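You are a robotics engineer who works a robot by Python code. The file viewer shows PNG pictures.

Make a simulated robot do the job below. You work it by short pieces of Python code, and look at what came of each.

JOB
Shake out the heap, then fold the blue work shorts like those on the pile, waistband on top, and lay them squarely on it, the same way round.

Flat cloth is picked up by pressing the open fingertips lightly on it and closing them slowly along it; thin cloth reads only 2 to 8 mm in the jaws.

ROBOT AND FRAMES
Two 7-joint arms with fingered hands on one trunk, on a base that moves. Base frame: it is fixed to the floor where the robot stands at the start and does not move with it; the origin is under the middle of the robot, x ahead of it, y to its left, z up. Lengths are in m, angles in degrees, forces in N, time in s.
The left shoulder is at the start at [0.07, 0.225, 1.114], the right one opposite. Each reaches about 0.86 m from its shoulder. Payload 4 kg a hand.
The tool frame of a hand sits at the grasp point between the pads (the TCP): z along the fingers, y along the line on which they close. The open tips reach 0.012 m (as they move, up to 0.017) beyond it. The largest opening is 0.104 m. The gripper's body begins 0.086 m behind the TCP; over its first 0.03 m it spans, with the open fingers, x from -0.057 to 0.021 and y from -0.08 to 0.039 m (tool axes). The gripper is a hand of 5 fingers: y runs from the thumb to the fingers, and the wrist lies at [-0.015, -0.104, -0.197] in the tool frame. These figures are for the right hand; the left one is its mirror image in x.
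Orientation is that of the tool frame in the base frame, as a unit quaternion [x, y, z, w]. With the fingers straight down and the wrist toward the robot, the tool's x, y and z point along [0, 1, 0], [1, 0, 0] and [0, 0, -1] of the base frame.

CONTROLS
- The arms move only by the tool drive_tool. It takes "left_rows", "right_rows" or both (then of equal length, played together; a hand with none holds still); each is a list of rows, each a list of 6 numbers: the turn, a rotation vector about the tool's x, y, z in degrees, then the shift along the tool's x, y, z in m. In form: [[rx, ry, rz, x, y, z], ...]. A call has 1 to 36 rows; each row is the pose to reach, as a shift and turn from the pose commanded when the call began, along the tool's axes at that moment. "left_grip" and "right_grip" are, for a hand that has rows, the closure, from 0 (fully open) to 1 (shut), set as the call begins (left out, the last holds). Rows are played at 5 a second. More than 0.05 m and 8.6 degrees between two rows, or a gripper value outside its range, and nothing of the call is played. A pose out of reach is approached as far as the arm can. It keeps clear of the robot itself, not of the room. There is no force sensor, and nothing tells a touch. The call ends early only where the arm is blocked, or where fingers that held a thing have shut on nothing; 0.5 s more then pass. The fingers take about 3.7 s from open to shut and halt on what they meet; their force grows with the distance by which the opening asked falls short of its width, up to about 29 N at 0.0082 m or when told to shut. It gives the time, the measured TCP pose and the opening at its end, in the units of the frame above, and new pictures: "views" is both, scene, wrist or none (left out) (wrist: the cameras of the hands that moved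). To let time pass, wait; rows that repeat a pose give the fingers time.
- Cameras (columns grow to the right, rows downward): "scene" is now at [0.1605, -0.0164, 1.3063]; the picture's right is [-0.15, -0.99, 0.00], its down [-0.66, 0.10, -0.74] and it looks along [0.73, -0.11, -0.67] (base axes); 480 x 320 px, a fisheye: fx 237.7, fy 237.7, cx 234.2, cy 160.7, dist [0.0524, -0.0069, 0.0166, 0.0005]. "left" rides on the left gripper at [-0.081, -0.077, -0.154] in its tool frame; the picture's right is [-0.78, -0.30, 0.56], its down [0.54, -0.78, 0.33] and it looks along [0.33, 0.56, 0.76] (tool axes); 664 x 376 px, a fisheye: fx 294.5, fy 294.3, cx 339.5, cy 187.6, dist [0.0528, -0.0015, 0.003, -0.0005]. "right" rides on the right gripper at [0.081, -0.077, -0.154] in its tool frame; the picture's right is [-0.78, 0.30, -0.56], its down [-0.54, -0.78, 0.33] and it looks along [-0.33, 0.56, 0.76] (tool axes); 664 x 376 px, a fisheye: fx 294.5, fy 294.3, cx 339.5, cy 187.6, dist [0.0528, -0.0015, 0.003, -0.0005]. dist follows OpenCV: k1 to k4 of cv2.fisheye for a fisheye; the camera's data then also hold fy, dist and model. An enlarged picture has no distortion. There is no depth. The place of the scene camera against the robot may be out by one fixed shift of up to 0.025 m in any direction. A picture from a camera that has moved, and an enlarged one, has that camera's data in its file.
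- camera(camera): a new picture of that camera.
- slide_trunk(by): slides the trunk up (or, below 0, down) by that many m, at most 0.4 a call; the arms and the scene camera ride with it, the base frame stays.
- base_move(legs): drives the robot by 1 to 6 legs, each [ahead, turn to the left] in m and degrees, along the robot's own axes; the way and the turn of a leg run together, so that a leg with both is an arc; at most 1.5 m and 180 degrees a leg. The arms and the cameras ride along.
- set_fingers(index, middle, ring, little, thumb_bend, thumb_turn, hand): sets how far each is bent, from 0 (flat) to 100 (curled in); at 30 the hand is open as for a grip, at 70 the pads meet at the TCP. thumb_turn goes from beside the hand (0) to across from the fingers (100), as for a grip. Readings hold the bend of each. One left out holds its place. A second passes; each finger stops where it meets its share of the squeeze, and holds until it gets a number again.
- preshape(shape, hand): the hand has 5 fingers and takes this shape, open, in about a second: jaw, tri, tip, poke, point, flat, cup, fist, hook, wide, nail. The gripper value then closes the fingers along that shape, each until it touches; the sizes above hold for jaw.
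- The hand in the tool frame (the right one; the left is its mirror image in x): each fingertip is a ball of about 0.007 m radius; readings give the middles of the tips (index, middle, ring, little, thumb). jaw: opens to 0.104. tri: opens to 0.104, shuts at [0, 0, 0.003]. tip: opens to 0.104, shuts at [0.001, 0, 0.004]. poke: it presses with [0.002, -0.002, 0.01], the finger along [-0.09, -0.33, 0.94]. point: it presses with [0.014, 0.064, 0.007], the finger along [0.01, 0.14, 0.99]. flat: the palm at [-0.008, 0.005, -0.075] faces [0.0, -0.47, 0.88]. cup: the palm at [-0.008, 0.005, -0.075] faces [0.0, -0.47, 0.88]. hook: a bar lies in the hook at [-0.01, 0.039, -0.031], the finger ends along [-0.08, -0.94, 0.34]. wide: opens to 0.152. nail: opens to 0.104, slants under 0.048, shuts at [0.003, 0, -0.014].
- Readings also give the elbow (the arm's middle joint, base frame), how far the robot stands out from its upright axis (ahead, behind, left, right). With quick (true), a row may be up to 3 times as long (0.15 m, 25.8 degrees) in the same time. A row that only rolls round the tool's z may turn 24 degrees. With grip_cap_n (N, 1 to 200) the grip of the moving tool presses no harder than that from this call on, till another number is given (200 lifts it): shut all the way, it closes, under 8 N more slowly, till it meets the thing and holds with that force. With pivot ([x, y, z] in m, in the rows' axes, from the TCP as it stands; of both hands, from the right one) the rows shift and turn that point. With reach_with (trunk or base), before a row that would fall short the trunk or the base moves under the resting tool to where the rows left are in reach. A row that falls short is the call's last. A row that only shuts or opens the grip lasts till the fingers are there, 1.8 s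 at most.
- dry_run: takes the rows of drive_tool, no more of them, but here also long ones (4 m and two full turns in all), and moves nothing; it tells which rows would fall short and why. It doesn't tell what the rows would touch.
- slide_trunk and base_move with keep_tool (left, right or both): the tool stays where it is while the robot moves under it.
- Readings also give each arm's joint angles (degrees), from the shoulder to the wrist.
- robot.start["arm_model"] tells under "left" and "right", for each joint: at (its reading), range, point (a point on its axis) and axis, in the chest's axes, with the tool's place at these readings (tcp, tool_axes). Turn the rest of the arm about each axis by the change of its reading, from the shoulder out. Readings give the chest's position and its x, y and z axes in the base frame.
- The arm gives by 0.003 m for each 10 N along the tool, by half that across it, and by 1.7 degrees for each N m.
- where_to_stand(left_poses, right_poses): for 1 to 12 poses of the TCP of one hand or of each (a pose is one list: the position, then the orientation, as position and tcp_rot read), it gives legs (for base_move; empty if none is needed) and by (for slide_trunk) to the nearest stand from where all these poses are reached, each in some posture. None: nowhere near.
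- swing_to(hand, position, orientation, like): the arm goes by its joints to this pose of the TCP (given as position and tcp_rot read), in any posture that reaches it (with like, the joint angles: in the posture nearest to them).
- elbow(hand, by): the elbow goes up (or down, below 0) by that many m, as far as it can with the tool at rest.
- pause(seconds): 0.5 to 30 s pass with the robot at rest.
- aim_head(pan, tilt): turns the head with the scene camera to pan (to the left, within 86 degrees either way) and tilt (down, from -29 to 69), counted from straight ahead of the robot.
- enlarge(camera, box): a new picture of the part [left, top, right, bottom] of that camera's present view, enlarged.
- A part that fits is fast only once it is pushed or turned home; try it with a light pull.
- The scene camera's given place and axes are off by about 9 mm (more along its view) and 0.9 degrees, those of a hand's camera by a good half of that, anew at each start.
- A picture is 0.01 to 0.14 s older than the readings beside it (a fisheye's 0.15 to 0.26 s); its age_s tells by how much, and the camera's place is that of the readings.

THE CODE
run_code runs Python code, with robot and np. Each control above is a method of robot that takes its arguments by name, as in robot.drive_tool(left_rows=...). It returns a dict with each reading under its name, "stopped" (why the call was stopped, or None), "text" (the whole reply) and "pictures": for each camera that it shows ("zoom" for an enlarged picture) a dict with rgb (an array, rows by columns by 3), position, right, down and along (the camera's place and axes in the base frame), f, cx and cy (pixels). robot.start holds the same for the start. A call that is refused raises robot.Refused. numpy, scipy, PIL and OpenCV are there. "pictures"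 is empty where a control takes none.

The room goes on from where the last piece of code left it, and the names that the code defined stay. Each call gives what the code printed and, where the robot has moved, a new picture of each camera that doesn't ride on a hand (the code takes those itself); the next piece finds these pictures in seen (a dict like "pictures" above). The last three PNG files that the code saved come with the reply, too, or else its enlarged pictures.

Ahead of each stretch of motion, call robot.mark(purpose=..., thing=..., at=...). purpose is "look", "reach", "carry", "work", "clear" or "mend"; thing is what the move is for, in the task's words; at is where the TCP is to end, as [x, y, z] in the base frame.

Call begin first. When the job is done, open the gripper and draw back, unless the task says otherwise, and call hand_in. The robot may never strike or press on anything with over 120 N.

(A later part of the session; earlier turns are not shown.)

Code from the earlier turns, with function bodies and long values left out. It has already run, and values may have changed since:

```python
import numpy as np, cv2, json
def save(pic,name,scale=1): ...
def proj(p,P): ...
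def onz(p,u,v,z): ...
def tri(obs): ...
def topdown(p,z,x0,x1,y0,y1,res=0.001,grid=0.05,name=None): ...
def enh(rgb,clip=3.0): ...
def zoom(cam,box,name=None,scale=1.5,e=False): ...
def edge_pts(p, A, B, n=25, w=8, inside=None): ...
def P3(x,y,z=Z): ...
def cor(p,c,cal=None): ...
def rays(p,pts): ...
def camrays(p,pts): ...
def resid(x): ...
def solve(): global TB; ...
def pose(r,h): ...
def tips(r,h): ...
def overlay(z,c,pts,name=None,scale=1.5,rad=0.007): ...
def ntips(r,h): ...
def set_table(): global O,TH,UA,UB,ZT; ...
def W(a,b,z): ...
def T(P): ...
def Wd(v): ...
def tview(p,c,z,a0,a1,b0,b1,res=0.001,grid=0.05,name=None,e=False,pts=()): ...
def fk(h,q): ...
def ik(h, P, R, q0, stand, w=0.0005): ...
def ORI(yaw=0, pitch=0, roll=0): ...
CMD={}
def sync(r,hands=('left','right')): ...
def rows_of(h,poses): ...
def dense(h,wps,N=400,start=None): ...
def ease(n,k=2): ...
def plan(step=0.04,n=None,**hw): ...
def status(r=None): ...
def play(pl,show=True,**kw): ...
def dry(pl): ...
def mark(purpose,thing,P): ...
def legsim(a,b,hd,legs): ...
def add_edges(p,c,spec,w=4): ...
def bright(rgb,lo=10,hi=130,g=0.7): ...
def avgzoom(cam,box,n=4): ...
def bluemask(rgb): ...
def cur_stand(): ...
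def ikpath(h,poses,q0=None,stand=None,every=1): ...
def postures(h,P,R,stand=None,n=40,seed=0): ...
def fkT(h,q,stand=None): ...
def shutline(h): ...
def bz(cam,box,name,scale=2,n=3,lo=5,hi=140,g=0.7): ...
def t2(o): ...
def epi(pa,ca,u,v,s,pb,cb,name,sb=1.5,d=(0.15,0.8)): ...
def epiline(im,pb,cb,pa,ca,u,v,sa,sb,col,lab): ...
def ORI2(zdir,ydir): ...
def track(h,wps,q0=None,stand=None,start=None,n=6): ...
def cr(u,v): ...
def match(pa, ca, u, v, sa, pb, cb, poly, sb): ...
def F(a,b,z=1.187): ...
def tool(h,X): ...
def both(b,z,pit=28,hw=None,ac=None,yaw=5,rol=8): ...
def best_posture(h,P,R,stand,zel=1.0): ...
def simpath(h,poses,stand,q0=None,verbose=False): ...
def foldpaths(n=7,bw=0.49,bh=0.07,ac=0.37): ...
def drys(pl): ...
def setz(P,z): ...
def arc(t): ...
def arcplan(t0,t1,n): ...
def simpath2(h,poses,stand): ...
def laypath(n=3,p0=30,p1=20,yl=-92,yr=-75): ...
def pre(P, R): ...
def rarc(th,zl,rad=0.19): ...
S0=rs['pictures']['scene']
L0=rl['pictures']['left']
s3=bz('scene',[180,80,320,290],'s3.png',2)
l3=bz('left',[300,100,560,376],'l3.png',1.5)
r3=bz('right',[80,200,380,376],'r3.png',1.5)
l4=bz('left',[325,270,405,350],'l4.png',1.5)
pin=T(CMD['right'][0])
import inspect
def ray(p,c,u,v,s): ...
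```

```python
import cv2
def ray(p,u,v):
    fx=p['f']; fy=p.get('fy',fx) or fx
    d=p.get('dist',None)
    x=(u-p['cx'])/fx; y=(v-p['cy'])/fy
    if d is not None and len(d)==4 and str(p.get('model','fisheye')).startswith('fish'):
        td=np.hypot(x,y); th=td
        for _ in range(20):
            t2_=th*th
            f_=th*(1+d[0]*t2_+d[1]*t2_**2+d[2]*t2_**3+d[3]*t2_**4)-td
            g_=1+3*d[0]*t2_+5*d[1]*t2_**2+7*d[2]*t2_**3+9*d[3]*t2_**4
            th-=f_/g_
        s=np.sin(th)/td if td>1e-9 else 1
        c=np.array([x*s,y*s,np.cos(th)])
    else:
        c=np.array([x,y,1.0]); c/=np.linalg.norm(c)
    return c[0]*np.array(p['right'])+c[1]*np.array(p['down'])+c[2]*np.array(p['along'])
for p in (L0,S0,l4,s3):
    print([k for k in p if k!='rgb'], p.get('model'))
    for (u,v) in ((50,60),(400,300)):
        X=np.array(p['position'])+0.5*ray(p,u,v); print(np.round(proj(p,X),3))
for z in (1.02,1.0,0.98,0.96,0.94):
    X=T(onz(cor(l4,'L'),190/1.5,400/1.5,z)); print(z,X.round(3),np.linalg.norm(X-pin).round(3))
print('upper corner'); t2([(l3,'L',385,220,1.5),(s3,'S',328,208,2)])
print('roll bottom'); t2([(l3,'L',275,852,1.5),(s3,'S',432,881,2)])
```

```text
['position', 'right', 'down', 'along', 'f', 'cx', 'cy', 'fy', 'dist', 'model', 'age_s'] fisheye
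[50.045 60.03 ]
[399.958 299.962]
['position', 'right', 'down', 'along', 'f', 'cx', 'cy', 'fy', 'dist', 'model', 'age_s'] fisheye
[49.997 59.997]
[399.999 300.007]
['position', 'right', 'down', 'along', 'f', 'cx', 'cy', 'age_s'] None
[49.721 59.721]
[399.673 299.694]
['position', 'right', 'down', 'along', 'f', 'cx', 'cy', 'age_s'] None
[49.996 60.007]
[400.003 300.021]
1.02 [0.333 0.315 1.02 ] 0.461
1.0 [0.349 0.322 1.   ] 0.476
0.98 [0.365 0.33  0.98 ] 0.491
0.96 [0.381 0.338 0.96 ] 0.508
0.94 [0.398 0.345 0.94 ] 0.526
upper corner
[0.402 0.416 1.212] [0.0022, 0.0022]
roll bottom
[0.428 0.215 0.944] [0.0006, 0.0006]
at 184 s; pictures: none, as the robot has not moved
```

```python
for yaw in (120,140,160):
  for pit in (25,45):
    for (a,b,z) in ((0.47,0.32,1.46),(0.47,0.22,1.46),(0.40,0.22,1.46),(0.42,0.15,1.46),(0.5,0.15,1.46)):
        pl=plan(right=[(W(a,b,z),ORI(yaw,pit,0))])
        r=dry(pl)
        print(yaw,pit,(a,b,z),'OK' if 'every row' in r['text'] else r['text'][:140].replace('\n',' '))
```

```text
12, 13 (row 8: joint 6 at its end (1 is at the shoulder); short by 0.005 m and 3.0 degrees; the last pose is in reach with the trunk moved by 0.2 m; with reach_with the robot looks for a place from which the rows are in reach)
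right fingertips at the last pose, as now bent (base frame): [[0.736, -0.158, 1.461], [0.742, -0.14, 1.463], [0.751, -0.125, 1.461], [0.763, -0.114, 1.471], [0.749, -0.153, 1.454]]
140 45 (0.4, 0.22, 1.46) right hand would fall short: row 8, 9, 10, 11, 12, 13 (row 8: joint 6 at its end (1 is at the shoulder); short by 0.005 m and 3.0 degrees; t
every row is in reach
right fingertips at the last pose, as now bent (base frame): [[0.681, -0.205, 1.461], [0.687, -0.188, 1.463], [0.696, -0.173, 1.461], [0.708, -0.161, 1.471], [0.694, -0.2, 1.454]]
140 45 (0.42, 0.15, 1.46) OK
every row is in reach
right fingertips at the last pose, as now bent (base frame): [[0.715, -0.278, 1.461], [0.72, -0.26, 1.463], [0.729, -0.245, 1.461], [0.741, -0.234, 1.471], [0.727, -0.273, 1.454]]
140 45 (0.5, 0.15, 1.46) OK
right hand would fall short: row 4, 5, 6, 7, 8, 9, 10, 11, 12, 13, 14, 15, 16 (row 4: the arm is stretched; short by 0.001 m and 3.0 degrees; no clear posture reaches the last pose from here; it does with the base 0.2 m ahead and 0.0 to the left and the trunk moved by 0.15; with reach_with the robot looks for a place from which the rows are in reach)
right fingertips at the last pose, as now bent (base frame): [[0.859, -0.181, 1.459], [0.858, -0.164, 1.461], [0.862, -0.146, 1.461], [0.865, -0.132, 1.473], [0.871, -0.173, 1.456]]
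160 25 (0.47, 0.32, 1.46) right hand would fall short: row 4, 5, 6, 7, 8, 9, 10, 11, 12, 13, 14, 15, 16 (row 4: the arm is stretched; short by 0.001 m and 3.0 degrees
right hand would fall short: row 6, 7, 8, 9, 10, 11, 12, 13, 14, 15, 16 (row 6: joint 4, 6 at its end (1 is at the shoulder); short by 0.005 m and 6.0 degrees; no clear posture reaches the last pose from here; it does with the base 0.1 m ahead and 0.0 to the left and the trunk moved by 0.15; with reach_with the robot looks for a place from which the rows are in reach)
right fingertips at the last pose, as now bent (base frame): [[0.769, -0.223, 1.459], [0.767, -0.206, 1.461], [0.771, -0.188, 1.461], [0.774, -0.174, 1.473], [0.78, -0.214, 1.456]]
160 25 (0.47, 0.22, 1.46) right hand would fall short: row 6, 7, 8, 9, 10, 11, 12, 13, 14, 15, 16 (row 6: joint 4, 6 at its end (1 is at the shoulder); short by 0.005
right hand would fall short: row 6, 7, 8, 9, 10, 11, 12, 13, 14, 15, 16 (row 6: the arm is stretched; short by 0.008 m and 6.0 degrees; no clear posture reaches the last pose from here; it does with the base 0.1 m ahead and 0.0 to the left and the trunk moved by 0.15; with reach_with the robot looks for a place from which the rows are in reach)
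right fingertips at the last pose, as now bent (base frame): [[0.739, -0.16, 1.459], [0.738, -0.142, 1.461], [0.742, -0.125, 1.461], [0.745, -0.11, 1.473], [0.751, -0.151, 1.456]]
160 25 (0.4, 0.22, 1.46) right hand would fall short: row 6, 7, 8, 9, 10, 11, 12, 13, 14, 15, 16 (row 6: the arm is stretched; short by 0.008 m and 6.0 degrees; no c
right hand would fall short: row 8, 9, 10, 11, 12, 13, 14, 15, 16 (row 8: joint 5, 6 at its end (1 is at the shoulder); short by 0.005 m and 3.0 degrees; the last pose is in reach with the trunk moved by 0.2 m; with reach_with the robot looks for a place from which the rows are in reach)
right fingertips at the last pose, as now bent (base frame): [[0.684, -0.207, 1.459], [0.683, -0.189, 1.461], [0.686, -0.172, 1.461], [0.69, -0.158, 1.473], [0.696, -0.198, 1.456]]
160 25 (0.42, 0.15, 1.46) right hand would fall short: row 8, 9, 10, 11, 12, 13, 14, 15, 16 (row 8: joint 5, 6 at its end (1 is at the shoulder); short by 0.005 m and
right hand would fall short: row 8, 9, 10, 11, 12, 13, 14, 15, 16 (row 8: joint 5, 6 at its end (1 is at the shoulder); short by 0.012 m and 6.0 degrees; no clear posture reaches the last pose from here; it does with the base 0.1 m ahead and 0.0 to the left and the trunk moved by 0.15; with reach_with the robot looks for a place from which the rows are in reach)
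right fingertips at the last pose, as now bent (base frame): [[0.718, -0.28, 1.459], [0.716, -0.262, 1.461], [0.72, -0.245, 1.461], [0.723, -0.23, 1.473], [0.729, -0.271, 1.456]]
160 25 (0.5, 0.15, 1.46) right hand would fall short: row 8, 9, 10, 11, 12, 13, 14, 15, 16 (row 8: joint 5, 6 at its end (1 is at the shoulder); short by 0.012 m and
right hand would fall short: row 5, 6, 7, 8, 9, 10, 11, 12, 13, 14, 15, 16 (row 5: the arm is stretched; short by 0.001 m and 9.0 degrees; no clear posture reaches the last pose from here; it does with the base 0.2 m ahead and 0.0 to the left and the trunk moved by 0.15; with reach_with the robot looks for a place from which the rows are in reach)
right fingertips at the last pose, as now bent (base frame): [[0.859, -0.182, 1.461], [0.858, -0.164, 1.463], [0.861, -0.146, 1.461], [0.869, -0.132, 1.471], [0.869, -0.173, 1.454]]
160 45 (0.47, 0.32, 1.46) right hand would fall short: row 5, 6, 7, 8, 9, 10, 11, 12, 13, 14, 15, 16 (row 5: the arm is stretched; short by 0.001 m and 9.0 degrees; n
right hand would fall short: row 6, 7, 8, 9, 10, 11, 12, 13, 14, 15, 16 (row 6: joint 4, 6 at its end (1 is at the shoulder); short by 0.003 m and 4.0 degrees; no clear posture reaches the last pose from here; it does with the base 0.1 m ahead and 0.0 to the left and the trunk moved by 0.15; with reach_with the robot looks for a place from which the rows are in reach)
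right fingertips at the last pose, as now bent (base frame): [[0.768, -0.223, 1.461], [0.767, -0.205, 1.463], [0.771, -0.188, 1.461], [0.778, -0.173, 1.471], [0.778, -0.215, 1.454]]
160 45 (0.47, 0.22, 1.46) right hand would fall short: row 6, 7, 8, 9, 10, 11, 12, 13, 14, 15, 16 (row 6: joint 4, 6 at its end (1 is at the shoulder); short by 0.003
right hand would fall short: row 6, 7, 8, 9, 10, 11, 12, 13, 14, 15, 16 (row 6: the arm is stretched; short by 0.003 m and 3.0 degrees; no clear posture reaches the last pose from here; it does with the base 0.1 m ahead and 0.0 to the left and the trunk moved by 0.15; with reach_with the robot looks for a place from which the rows are in reach)
right fingertips at the last pose, as now bent (base frame): [[0.739, -0.16, 1.461], [0.738, -0.142, 1.463], [0.741, -0.125, 1.461], [0.749, -0.11, 1.471], [0.749, -0.151, 1.454]]
160 45 (0.4, 0.22, 1.46) right hand would fall short: row 6, 7, 8, 9, 10, 11, 12, 13, 14, 15, 16 (row 6: the arm is stretched; short by 0.003 m and 3.0 degrees; no c
right hand would fall short: row 10, 11, 12, 13, 14, 15, 16 (row 10: joint 5, 6 at its end (1 is at the shoulder); short by 0.011 m and 6.0 degrees; the last pose is in reach with the trunk moved by 0.2 m; with reach_with the robot looks for a place from which the rows are in reach)
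right fingertips at the last pose, as now bent (base frame): [[0.683, -0.207, 1.461], [0.683, -0.189, 1.463], [0.686, -0.172, 1.461], [0.693, -0.157, 1.471], [0.693, -0.199, 1.454]]
160 45 (0.42, 0.15, 1.46) right hand would fall short: row 10, 11, 12, 13, 14, 15, 16 (row 10: joint 5, 6 at its end (1 is at the shoulder); short by 0.011 m and 6.0 
right hand would fall short: row 9, 10, 11, 12, 13, 14, 15, 16 (row 9: joint 5, 6 at its end (1 is at the shoulder); short by 0.011 m and 6.0 degrees; no clear posture reaches the last pose from here; it does with the base 0.1 m ahead and 0.0 to the left; it does with the tool turned by [-3.0, 30.0, 0.0] degrees about the base axes; with reach_with the robot looks for a place from which the rows are in reach)
right fingertips at the last pose, as now bent (base frame): [[0.717, -0.28, 1.461], [0.716, -0.262, 1.463], [0.72, -0.245, 1.461], [0.727, -0.23, 1.471], [0.727, -0.271, 1.454]]
160 45 (0.5, 0.15, 1.46) right hand would fall short: row 9, 10, 11, 12, 13, 14, 15, 16 (row 9: joint 5, 6 at its end (1 is at the shoulder); short by 0.011 m and 6.
at 184 s; pictures: scene
```

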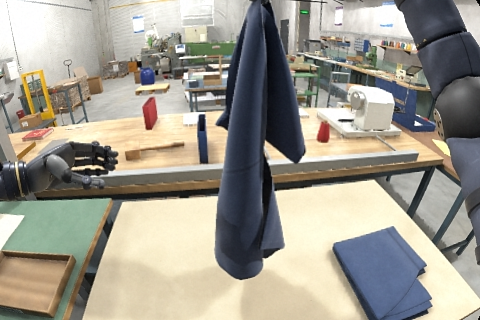

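```python
print(cur_stand()); 
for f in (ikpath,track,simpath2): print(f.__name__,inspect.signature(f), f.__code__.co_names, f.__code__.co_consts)
import io,contextlib
def okq(pl):
    with contextlib.redirect_stdout(io.StringIO()):
        r=dry(pl)
    return 'OK' if 'every row' in r['text'] else r['text'].split('(')[1][:90].replace('\n',' ')
for yaw in (125,135,145):
  for pit in (45,60):
    for (a,b,z) in ((0.50,0.24,1.46),(0.50,0.2,1.46),(0.54,0.2,1.46),(0.5,0.24,1.42)):
        print(yaw,pit,(a,b,z),okq(plan(right=[(W(a,b,z),ORI(yaw,pit,0))])))
for yaw in (0,-20,-35):
    for rol in (-70,-55):
      for (a,b,z) in ((0.44,0.15,0.99),(0.44,0.12,0.99)):
        print('L',yaw,rol,(a,b,z),okq(plan(left=[(W(a,b,z),ORI(yaw,5,rol))])))
```

```text
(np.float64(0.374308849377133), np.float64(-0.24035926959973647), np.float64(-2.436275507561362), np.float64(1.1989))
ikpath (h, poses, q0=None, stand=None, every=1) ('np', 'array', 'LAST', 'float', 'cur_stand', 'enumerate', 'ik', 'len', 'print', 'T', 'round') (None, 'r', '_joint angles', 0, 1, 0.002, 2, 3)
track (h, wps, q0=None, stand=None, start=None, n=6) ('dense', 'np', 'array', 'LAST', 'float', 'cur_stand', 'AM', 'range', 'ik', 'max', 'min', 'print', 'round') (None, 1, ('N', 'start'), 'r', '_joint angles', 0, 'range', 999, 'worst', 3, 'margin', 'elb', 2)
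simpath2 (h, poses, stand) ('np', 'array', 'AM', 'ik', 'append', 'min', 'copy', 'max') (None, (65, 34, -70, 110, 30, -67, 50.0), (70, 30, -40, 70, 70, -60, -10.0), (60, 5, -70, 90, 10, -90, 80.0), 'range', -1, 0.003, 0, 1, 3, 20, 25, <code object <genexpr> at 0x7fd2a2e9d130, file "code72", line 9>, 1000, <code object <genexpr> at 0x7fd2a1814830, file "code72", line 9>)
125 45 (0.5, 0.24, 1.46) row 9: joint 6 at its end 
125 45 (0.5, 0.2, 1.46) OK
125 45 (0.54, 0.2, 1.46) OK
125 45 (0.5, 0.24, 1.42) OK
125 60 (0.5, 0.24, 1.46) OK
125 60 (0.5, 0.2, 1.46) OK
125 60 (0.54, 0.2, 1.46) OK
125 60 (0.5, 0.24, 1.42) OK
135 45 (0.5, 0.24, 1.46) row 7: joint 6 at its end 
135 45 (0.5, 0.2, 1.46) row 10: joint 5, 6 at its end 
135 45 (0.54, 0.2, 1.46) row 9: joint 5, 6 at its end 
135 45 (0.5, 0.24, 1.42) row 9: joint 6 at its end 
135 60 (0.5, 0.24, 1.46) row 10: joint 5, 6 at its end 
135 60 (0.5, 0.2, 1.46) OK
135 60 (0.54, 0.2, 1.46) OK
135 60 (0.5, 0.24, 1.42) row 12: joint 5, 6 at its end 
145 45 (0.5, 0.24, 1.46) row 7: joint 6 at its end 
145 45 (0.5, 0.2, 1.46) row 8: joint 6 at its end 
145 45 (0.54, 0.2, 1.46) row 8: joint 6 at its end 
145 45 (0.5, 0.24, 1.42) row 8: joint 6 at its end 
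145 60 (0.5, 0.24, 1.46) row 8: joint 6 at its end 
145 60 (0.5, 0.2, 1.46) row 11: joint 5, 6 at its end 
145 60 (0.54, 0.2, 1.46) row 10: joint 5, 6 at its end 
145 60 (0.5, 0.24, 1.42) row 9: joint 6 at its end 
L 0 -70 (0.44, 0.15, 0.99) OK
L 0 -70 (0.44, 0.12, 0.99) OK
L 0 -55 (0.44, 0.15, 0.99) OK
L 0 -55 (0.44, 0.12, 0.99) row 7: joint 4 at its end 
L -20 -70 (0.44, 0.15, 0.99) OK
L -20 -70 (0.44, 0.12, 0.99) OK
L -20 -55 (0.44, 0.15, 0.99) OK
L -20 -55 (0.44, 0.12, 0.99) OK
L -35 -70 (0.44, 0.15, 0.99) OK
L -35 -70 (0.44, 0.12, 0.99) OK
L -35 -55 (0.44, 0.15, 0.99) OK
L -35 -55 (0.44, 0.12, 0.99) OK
at 184 s; pictures: scene
```

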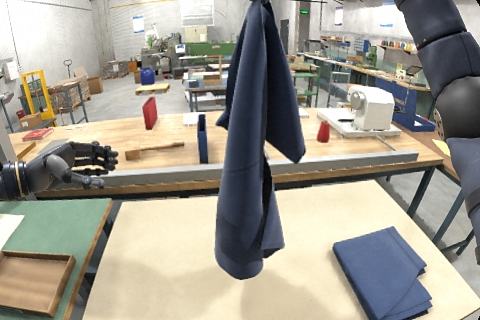

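```python
PL=W(0.32,0.185,1.01)
pl=plan(right=[(W(0.52,0.205,1.46),ORI(127,45,0))],left=[(PL,ORI(-22,5,-70))],n=14)
print(okq(pl))
if okq(pl)=='OK':
    mark('mend','waist corner of the blue work shorts',PL)
    r=play(pl); status(r)
    r=robot.aim_head(pan=-8,tilt=48)
    S0=robot.camera(camera='scene')['pictures']['scene']; L0=robot.camera(camera='left')['pictures']['left']
    save(S0,'s0.png',2); save(L0,'l0.png',1.5)
```

```text
OK
left T [0.3193 0.1847 1.011 ] err [-0.0007 -0.0003  0.001 ] 0.3 open 0.0636 q [37.0, 64.7, -56.5, 121.0, 126.7, -21.1, 8.7] elb [-0.13 -0.05  1.08]
right T [0.5208 0.2039 1.4601] err [ 0.0008 -0.0011  0.0001] 0.4 open 0.0 q [111.3, 18.7, -51.1, 34.8, 163.8, -115.2, -47.0] elb [0.71 0.11 1.33]
t 187.1 base [ 0.377 -0.243] -2.4 chest z 1.1985 stopped None
left T [0.3193 0.1847 1.011 ] err [-0.0007 -0.0003  0.001 ] 0.3 open 0.0636 q [37.0, 64.7, -56.5, 121.0, 126.7, -21.1, 8.7] elb [-0.13 -0.05  1.08]
right T [0.5208 0.2039 1.4601] err [ 0.0008 -0.0011  0.0001] 0.4 open 0.0 q [111.3, 18.7, -51.1, 34.8, 163.8, -115.2, -47.0] elb [0.71 0.11 1.33]
t 187.1 base [ 0.377 -0.243] -2.4 chest z 1.1985 stopped None
at 189 s; pictures: scene, s0.png, l0.png
```

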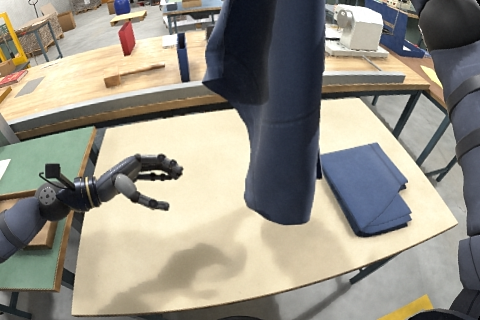

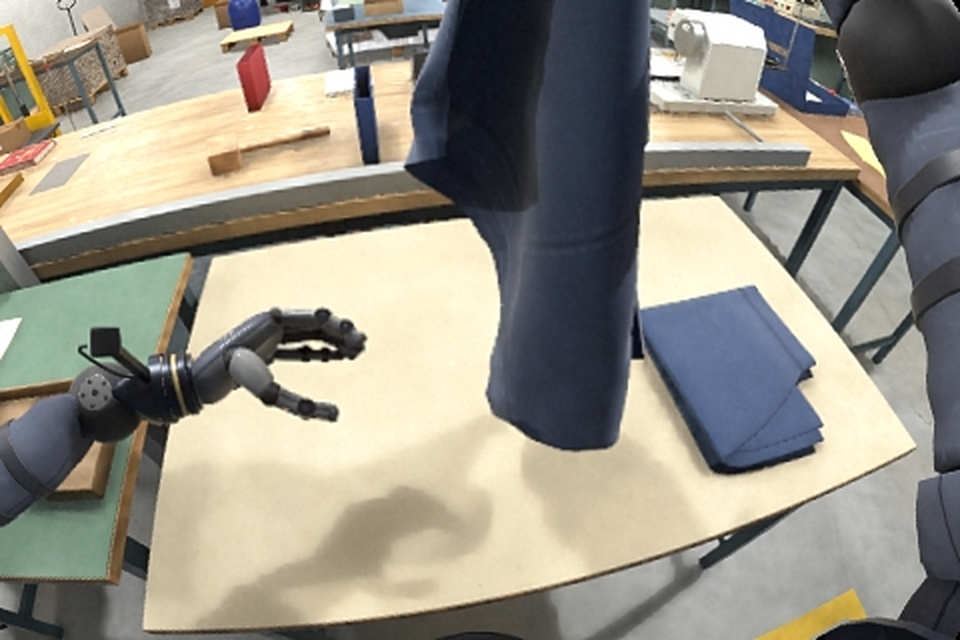

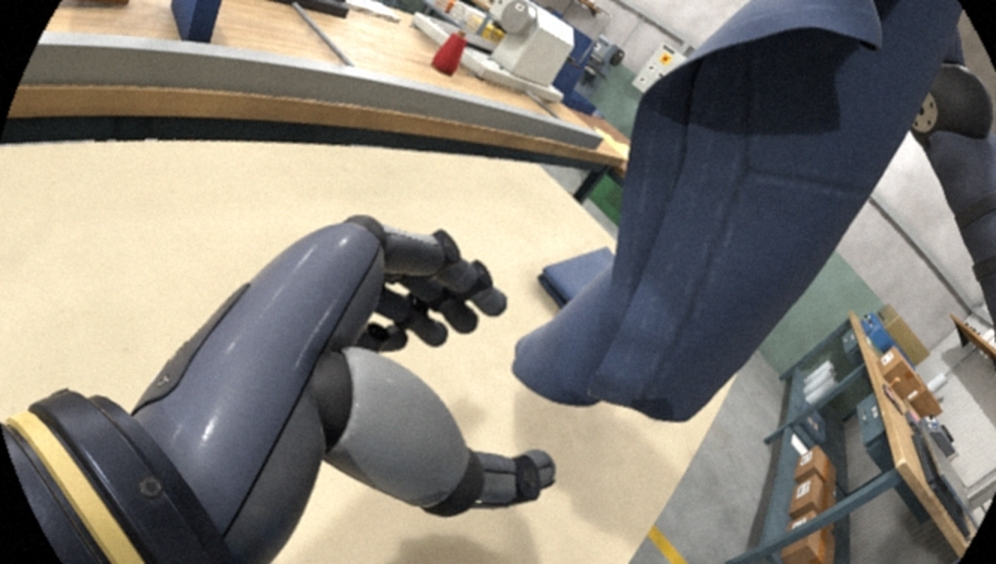

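```python
s4=bz('scene',[220,150,320,235],'s4.png',2)
l4=bz('left',[325,150,475,300],'l4.png',1.5)
R0=robot.camera(camera='right')['pictures']['right']; save(R0,'r0.png',1.5)
```

```text
at 193 s; pictures: s4.png, l4.png, r0.png
```

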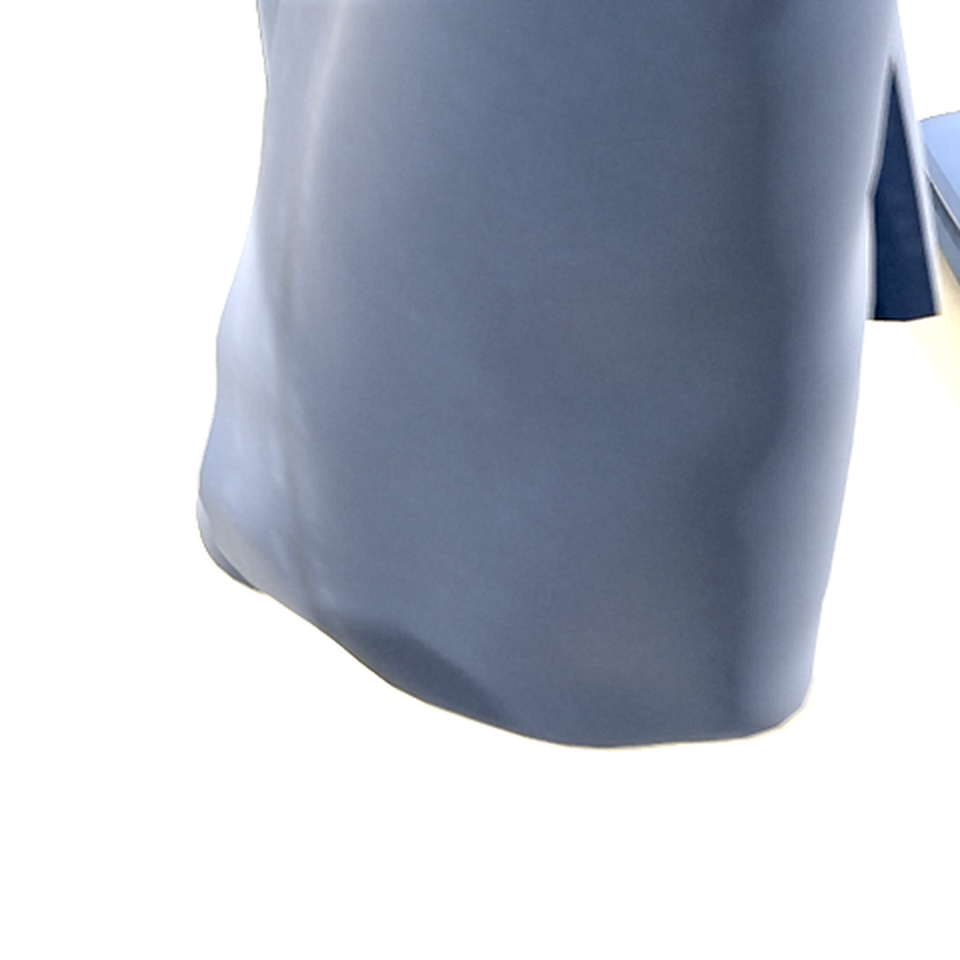

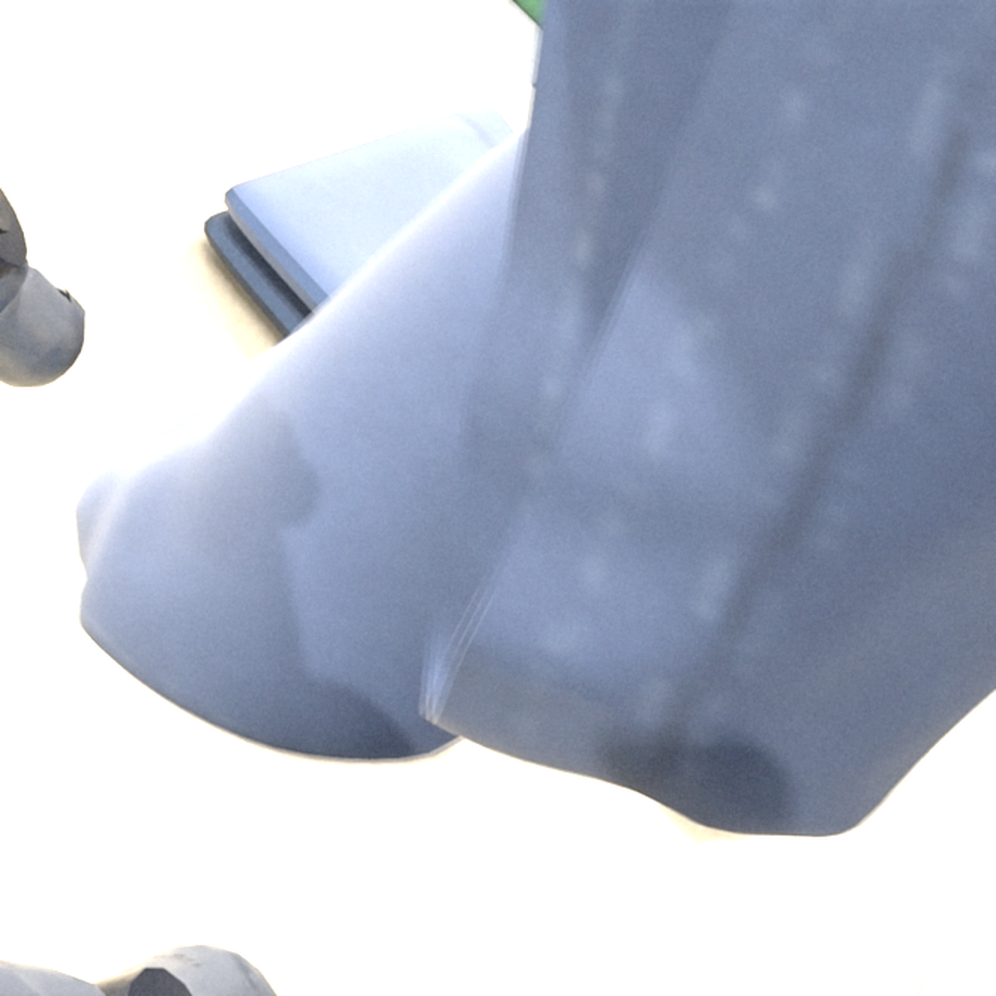

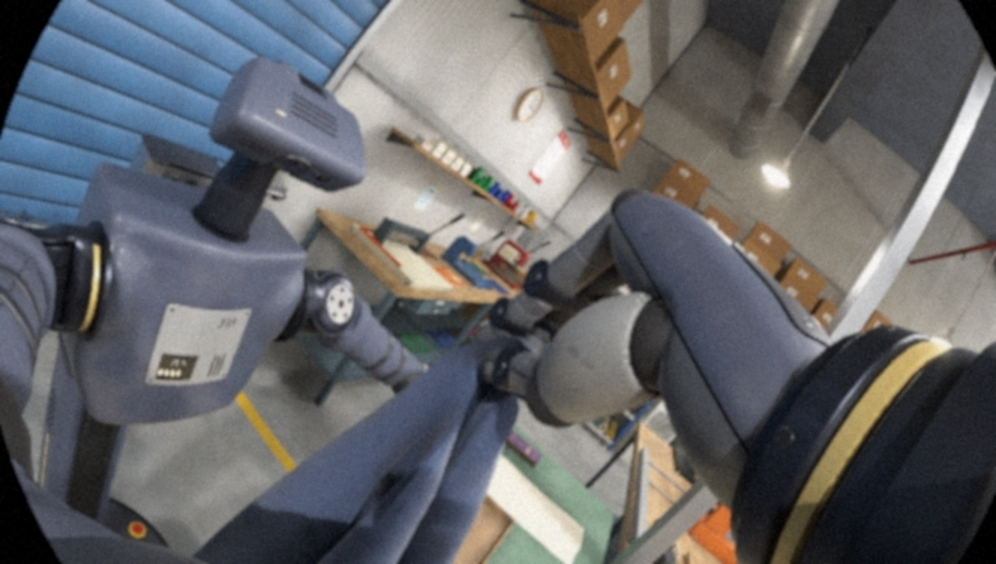

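```python
edge=[(268,80),(258,200),(220,330),(215,400),(200,480),(197,520),(210,560),(260,592),(330,635),(400,690),(520,733),(600,747)]
band=[(345,10),(310,130),(295,230),(287,400),(295,520),(310,590),(325,625)]
from PIL import Image
for nm,(u,v),poly in (('corner',(428,718),edge),('edge1',(545,460),edge),('edge1b',(465,450),edge),('edge2',(640,270),edge),('edge2b',(510,230),edge),('seam',(630,790),edge),('seam2',(720,831),edge),('band0',(690,720),band),('band1',(770,540),band),('band2',(870,350),band)):
    print(nm, end=' '); 
    try: print(match(l4,'L',u,v,1.5,s4,'S',poly,2))
    except Exception as e: print(e)
```

```text
corner (428, 718) [0.459 0.161 0.944] 0.0001 (236, 577)
[ 0.7162 -0.2311  0.944 ]
edge1 (545, 460) [0.458 0.179 0.997] 0.0001 (217, 371)
[ 0.7324 -0.2223  0.9972]
edge1b (465, 450) [0.46  0.19  0.986] 0.0001 (218, 361)
[ 0.7436 -0.2202  0.9856]
edge2 (640, 270) [0.467 0.192 1.029] 0.0001 (251, 222)
[ 0.7478 -0.2256  1.0291]
edge2b (510, 230) [0.474 0.214 1.014] 0.0002 (259, 188)
[ 0.7708 -0.223   1.0143]
seam (630, 790) [0.479 0.129 0.954] 0.0001 (364, 662)
[ 0.6961 -0.263   0.9538]
seam2 (720, 831) [0.508 0.111 0.946] 0.0001 (512, 730)
[ 0.6918 -0.296   0.9456]
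band0 (690, 720) [0.467 0.133 0.979] 0.0001 (311, 592)
[ 0.6945 -0.2505  0.9793]
band1 (770, 540) [0.465 0.147 1.014] 0.0002 (290, 446)
[ 0.7059 -0.2425  1.0135]
band2 (870, 350) [0.467 0.159 1.047] 0.0003 (292, 289)
[ 0.7177 -0.2392  1.0467]
at 193 s; pictures: none, as the robot has not moved
```

```python
for (u,v) in ((85,620),(200,720),(350,758),(450,742)):
    print((u,v),[T(onz(cor(l4,'L'),u/1.5,v/1.5,z)).round(3).tolist() for z in (0.945,0.925,0.905)])
G=W(0.463,0.150,0.976)
for yaw in (-40,-50,-60,-70):
    for rol in (-80,-90,-100):
        print(yaw,rol,okq(plan(left=[(G,ORI(yaw,0,rol))])))
R_=ORI(-50,0,-90); print(type(R_))
```

```text
(85, 620) [[0.4, 0.205, 0.945], [0.423, 0.211, 0.925], [0.445, 0.216, 0.905]]
(200, 720) [[0.407, 0.182, 0.945], [0.431, 0.185, 0.925], [0.454, 0.188, 0.905]]
(350, 758) [[0.432, 0.163, 0.945], [0.458, 0.164, 0.925], [0.484, 0.166, 0.905]]
(450, 742) [[0.458, 0.155, 0.945], [0.486, 0.155, 0.925], [0.515, 0.156, 0.905]]
-40 -80 OK
-40 -90 OK
-40 -100 OK
-50 -80 OK
-50 -90 OK
-50 -100 OK
-60 -80 OK
-60 -90 OK
-60 -100 OK
-70 -80 OK
-70 -90 OK
-70 -100 OK
<class 'scipy.spatial.transform._rotation.Rotation'>
at 197 s; pictures: scene
```

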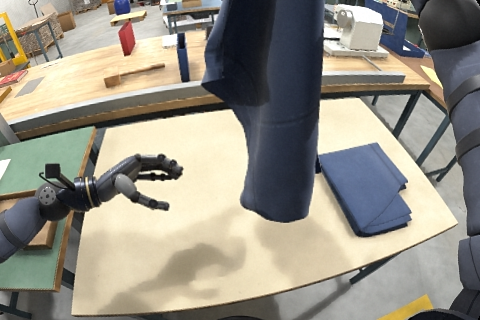

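```python
import time
time.sleep(3)
s5=bz('scene',[220,150,320,235],'s5.png',2)
l5=bz('left',[325,150,475,300],'l5.png',1.5)
time.sleep(0.4)
s6=zoom('scene',[220,150,320,235])
def msk(p): 
    a=p['rgb'].astype(int); return (a[...,2]>a[...,0]+5)
print((msk(s5)!=msk(s6)).sum())
```

```text
60
at 197 s; pictures: s5.png, l5.png
```

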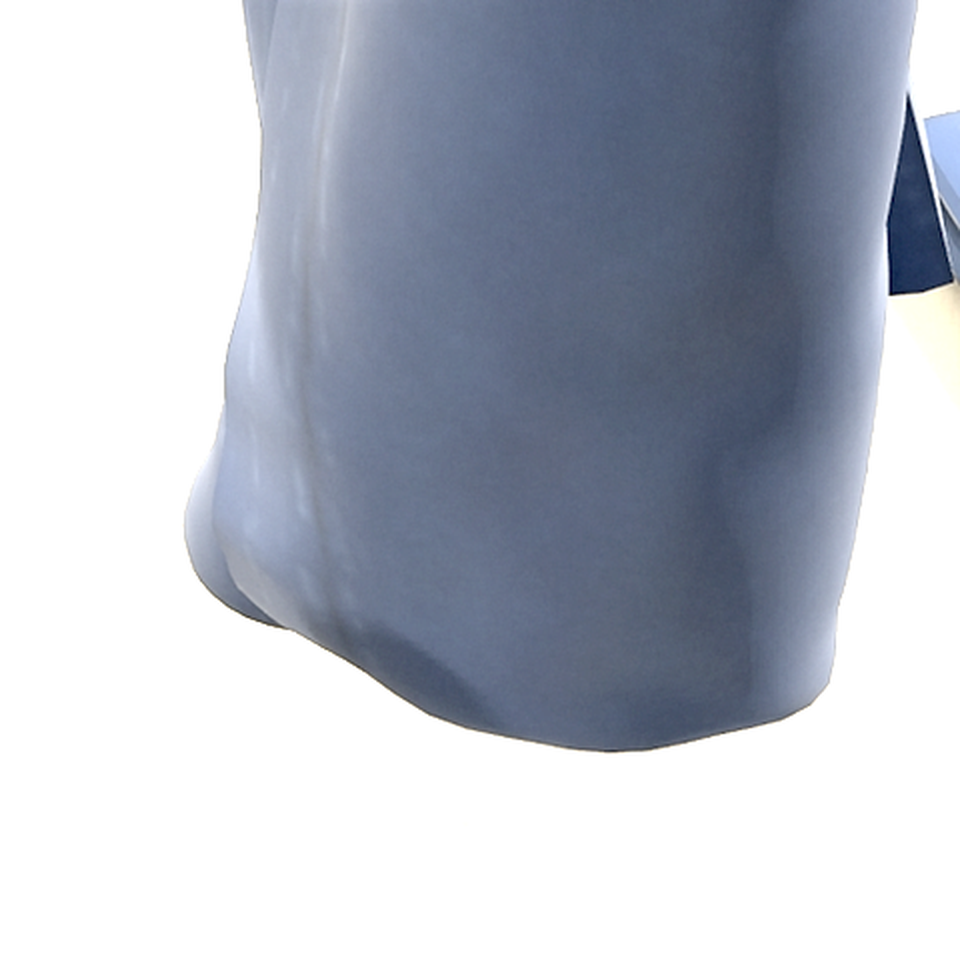

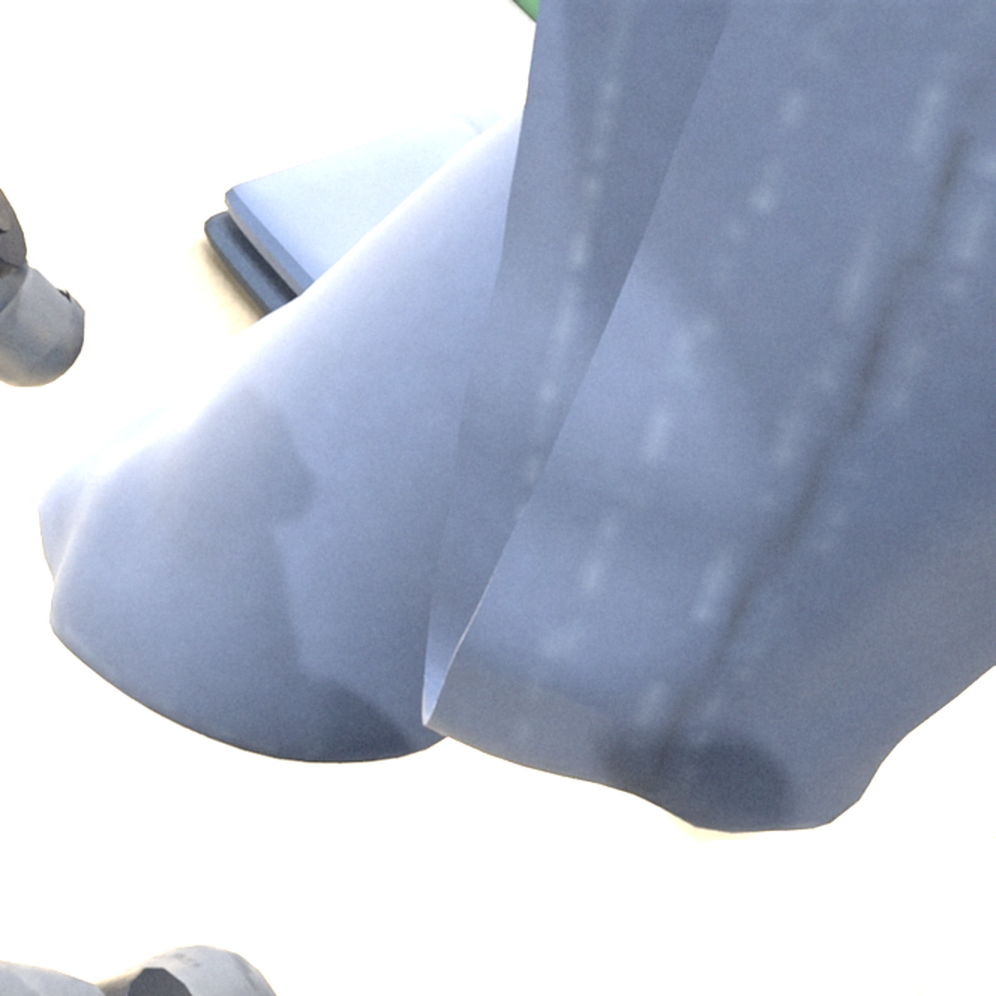

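```python
edge=[(268,60),(260,200),(228,360),(224,420),(213,490),(215,540),(240,590),(290,630),(360,665),(430,715),(520,738),(610,751)]
band=[(350,10),(322,130),(305,270),(310,400),(322,520),(335,600),(345,640)]
leg=[(224,410),(200,470),(185,520),(190,560),(215,595),(250,617),(285,628)]
for nm,(u,v),poly in (('corner',(425,725),edge),('edgeN1',(490,580),edge),('edgeN2',(545,460),edge),('edgeN3',(640,250),edge),('seam',(540,772),edge),('seam',(630,792),edge),('seam2',(720,831),edge),('band0',(660,770),band),('band1',(770,535),band),('band2',(870,350),band),('leg',(52,620),leg),('leg',(150,697),leg),('leg',(260,752),leg),('leg',(380,760),leg),('legS',(170,410),leg)):
    print(nm, end=' '); 
    try: match(l5,'L',u,v,1.5,s5,'S',poly,2)
    except Exception as e: print(e)
```

```text
corner (425, 725) [0.459 0.16  0.943] 0.0001 (236, 581)
edgeN1 (490, 580) [0.456 0.171 0.974] 0.0001 (217, 463)
edgeN2 (545, 460) [0.46  0.18  0.996] 0.0001 (227, 370)
edgeN3 (640, 250) [0.469 0.194 1.031] 0.0001 (259, 206)
seam (540, 772) [0.467 0.141 0.95 ] 0.0001 (292, 631)
seam (630, 792) [0.476 0.129 0.955] 0.0001 (350, 660)
seam2 (720, 831) [0.488 0.114 0.957] 0.0001 (423, 710)
band0 (660, 770) [0.475 0.129 0.964] 0.0002 (345, 640)
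band1 (770, 535) [0.47  0.147 1.012] 0.0001 (314, 441)
band2 (870, 350) [0.469 0.159 1.046] 0.0001 (306, 292)
leg (52, 620) [0.464 0.227 0.881] 0.0001 (194, 489)
leg (150, 697) [0.456 0.199 0.896] 0.0001 (189, 550)
leg (260, 752) [0.46  0.177 0.907] 0.0001 (223, 600)
leg (380, 760) [0.46  0.161 0.929] 0.0001 (239, 610)
legS (170, 410) [0.472 0.231 0.927] 0.0108 (224, 410)
at 197 s; pictures: none, as the robot has not moved
```

```python
PL=W(0.392,0.192,0.98)
pl=plan(left=[(PL,ORI(-45,0,-88))],n=6)
print(okq(pl))
mark('reach','waist corner of the blue work shorts',W(0.463,0.150,0.976))
r=play(pl,show=False); status(r)
L1=robot.camera(camera='left')['pictures']['left']; save(L1,'l0.png',1.5)
c=proj(cor(L1,'L'),W(0.459,0.17,0.95)); print(c)
l6=bz('left',[int(c[0]-90),int(c[1]-110),int(c[0]+90),int(c[1]+70)],'l6.png',1.5)
s6=bz('scene',[170,130,300,235],'s6.png',2)
```

```text
OK
left T [0.3912 0.1924 0.9815] err [-0.0008  0.0004  0.0015] 0.4 open 0.0636 q [39.1, 37.6, -56.1, 91.0, 141.5, -53.6, -2.7] elb [-0.03  0.03  1.  ]
right T [0.5206 0.2038 1.4601] err [ 0.0006 -0.0012  0.0001] 0.4 open 0.0 q [111.2, 18.8, -51.1, 35.0, 163.8, -115.2, -47.0] elb [0.71 0.11 1.33]
t 199.2 base [ 0.377 -0.243] -2.4 chest z 1.1988 stopped None
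[339.51109378 249.10132524]
at 201 s; pictures: scene, l0.png, l6.png, s6.png
```

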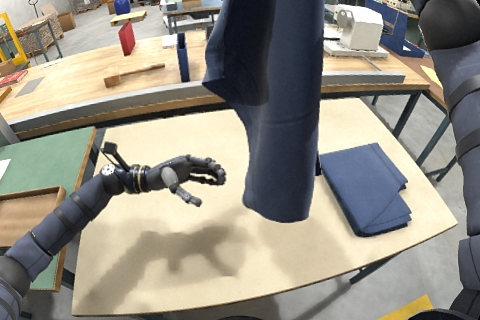

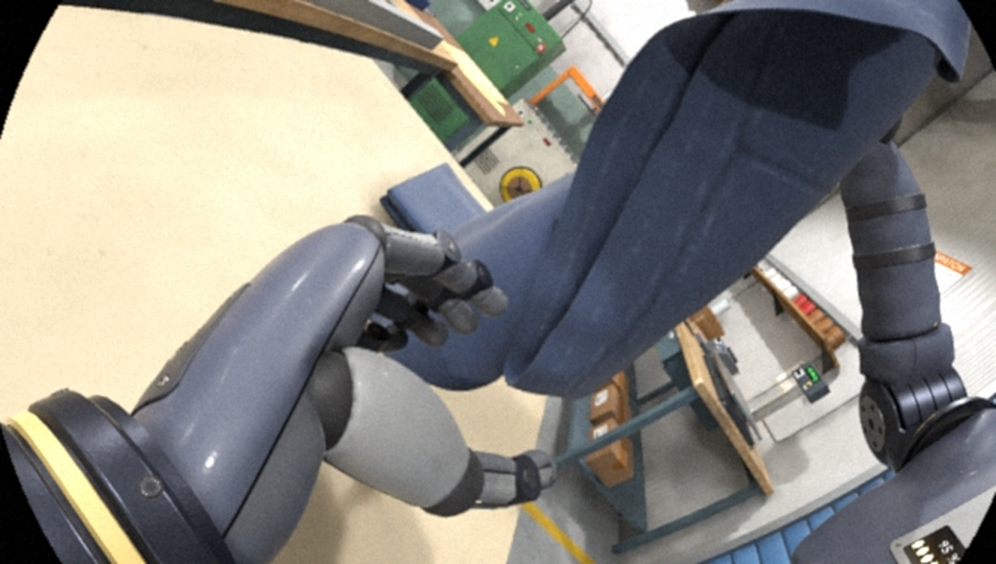

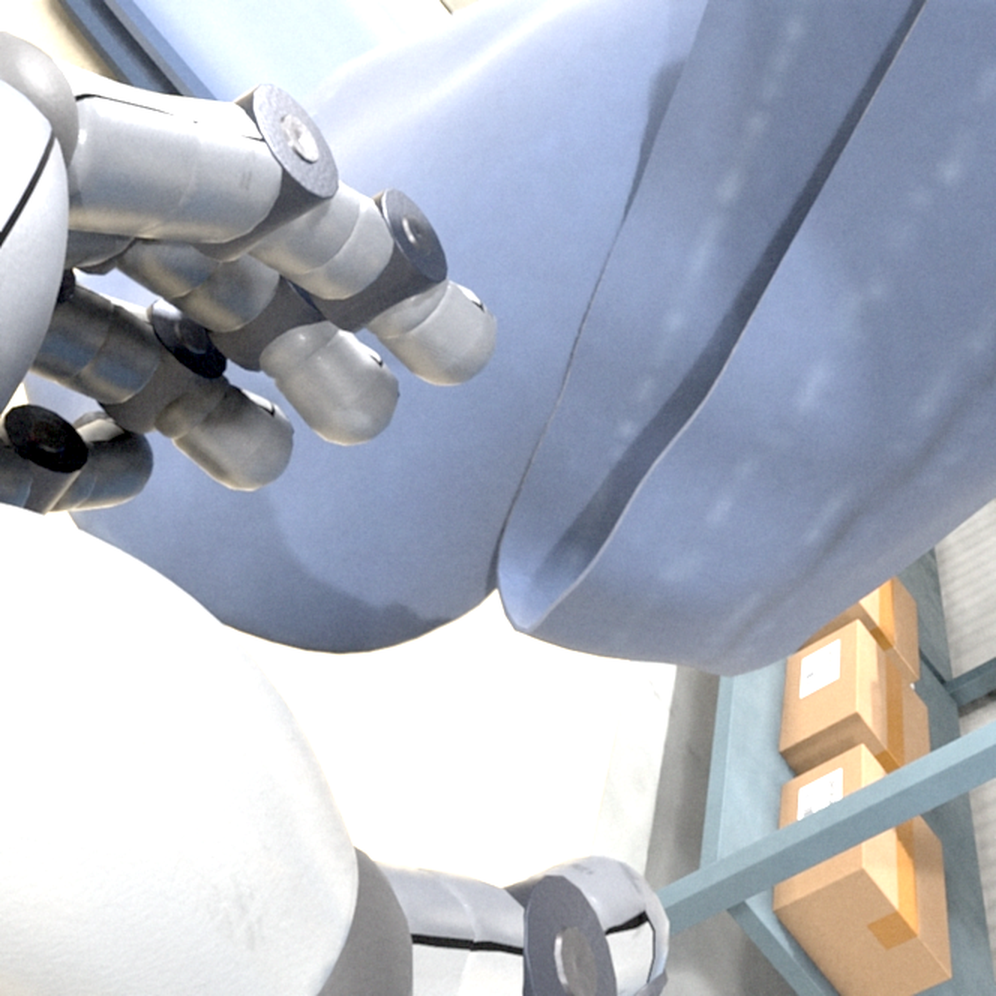

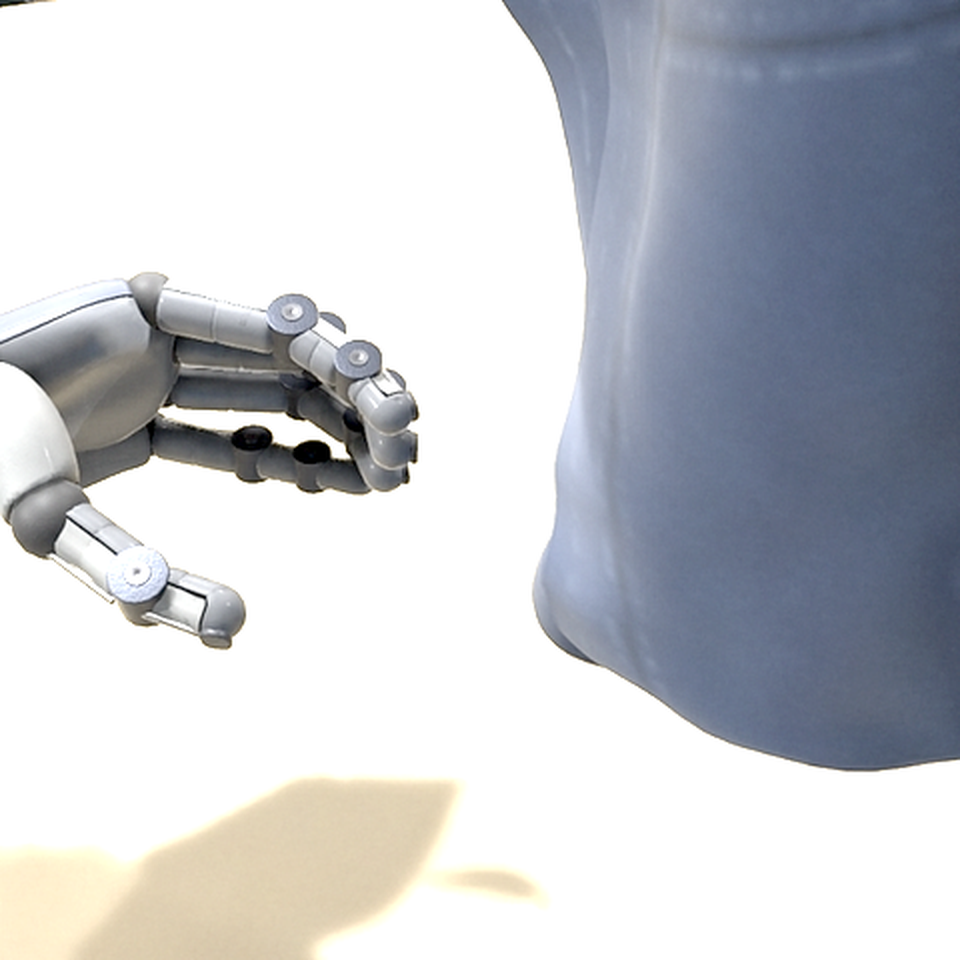

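```python
near6=[(520,632),(545,620),(585,575),(620,515),(650,467),(690,420),(725,365),(790,245),(860,115),(922,0)]
far6=[(520,632),(503,610),(498,560),(512,505),(560,395),(605,265),(635,200),(680,75),(705,0)]
seam6=[(520,632),(570,650),(660,663),(730,675),(770,665),(830,620)]
leg6=[(75,520),(150,575),(225,625),(290,645),(345,652),(410,642),(460,617),(497,588)]
for nm,pts_,poly in (('near',[(425,725),(455,650),(490,580),(545,460),(590,360),(640,250)],near6),('far',[(426,660),(435,560),(460,430),(500,270),(520,140)],far6),('seam',[(480,750),(540,772),(630,792),(700,826)],seam6),('leg',[(150,697),(260,752),(340,762),(400,757),(440,740)],leg6)):
    for (u,v) in pts_:
        print(nm,end=' '); match(l5,'L',u,v,1.5,l6,'L',poly,1.5)
t2([(l5,'L',425,725,1.5),(l6,'L',520,632,1.5)])
```

```text
near (425, 725) [0.456 0.161 0.946] 0.0015 (520, 632)
near (455, 650) [0.448 0.166 0.964] 0.0001 (571, 591)
near (490, 580) [0.452 0.171 0.977] 0.0 (616, 521)
near (545, 460) [0.453 0.179 1.   ] 0.0001 (696, 411)
near (590, 360) [0.457 0.186 1.016] 0.0001 (754, 311)
near (640, 250) [0.464 0.194 1.033] 0.0001 (814, 200)
far (426, 660) [0.466 0.169 0.947] 0.0 (499, 572)
far (435, 560) [0.467 0.181 0.962] 0.0 (524, 478)
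far (460, 430) [0.466 0.194 0.984] 0.0 (574, 355)
far (500, 270) [0.471 0.21  1.009] 0.0001 (638, 191)
far (520, 140) [0.471 0.223 1.029] 0.0001 (685, 59)
seam (480, 750) [0.482 0.151 0.933] 0.0004 (520, 632)
seam (540, 772) [0.486 0.141 0.937] 0.0 (570, 650)
seam (630, 792) [0.492 0.128 0.945] 0.0001 (648, 661)
seam (700, 826) [0.515 0.113 0.938] 0.0001 (674, 665)
leg (150, 697) [0.542 0.214 0.822] 0.0006 (75, 520)
leg (260, 752) [0.476 0.178 0.894] 0.0001 (277, 641)
leg (340, 762) [0.478 0.166 0.906] 0.0001 (365, 649)
leg (400, 757) [0.486 0.16  0.913] 0.0001 (422, 636)
leg (440, 740) [0.49  0.157 0.92 ] 0.0001 (461, 616)
[0.456 0.161 0.946] [0.0015, 0.0015]
at 201 s; pictures: none, as the robot has not moved
```

```python
G=W(0.469,0.149,0.973)
pl=plan(left=[(W(0.447,0.187,0.975),ORI(-52,0,-90)),(G,ORI(-56,0,-92))],n=9)
print(okq(pl))
r=play(pl,show=False); status(r)
L1=robot.camera(camera='left')['pictures']['left']
c=proj(cor(L1,'L'),G); print(c)
l7=bz('left',[int(c[0]-110),int(c[1]-130),int(c[0]+110),int(c[1]+90)],'l7.png',1.5)
s7=bz('scene',[190,140,300,235],'s7.png',2)
```

```text
OK
left T [0.4684 0.1487 0.9746] err [-0.0006 -0.0003  0.0016] 0.2 open 0.0636 q [41.0, 25.3, -61.8, 85.8, 139.7, -56.9, -1.6] elb [0.04 0.05 0.98]
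right T [0.5207 0.204  1.46  ] err [ 0.0007 -0.001   0.    ] 0.4 open 0.0 q [111.2, 18.8, -51.1, 35.1, 163.8, -115.1, -47.0] elb [0.71 0.11 1.32]
t 203.4 base [ 0.377 -0.243] -2.4 chest z 1.199 stopped None
[331.62988571 255.07546901]
at 205 s; pictures: scene, l7.png, s7.png
```

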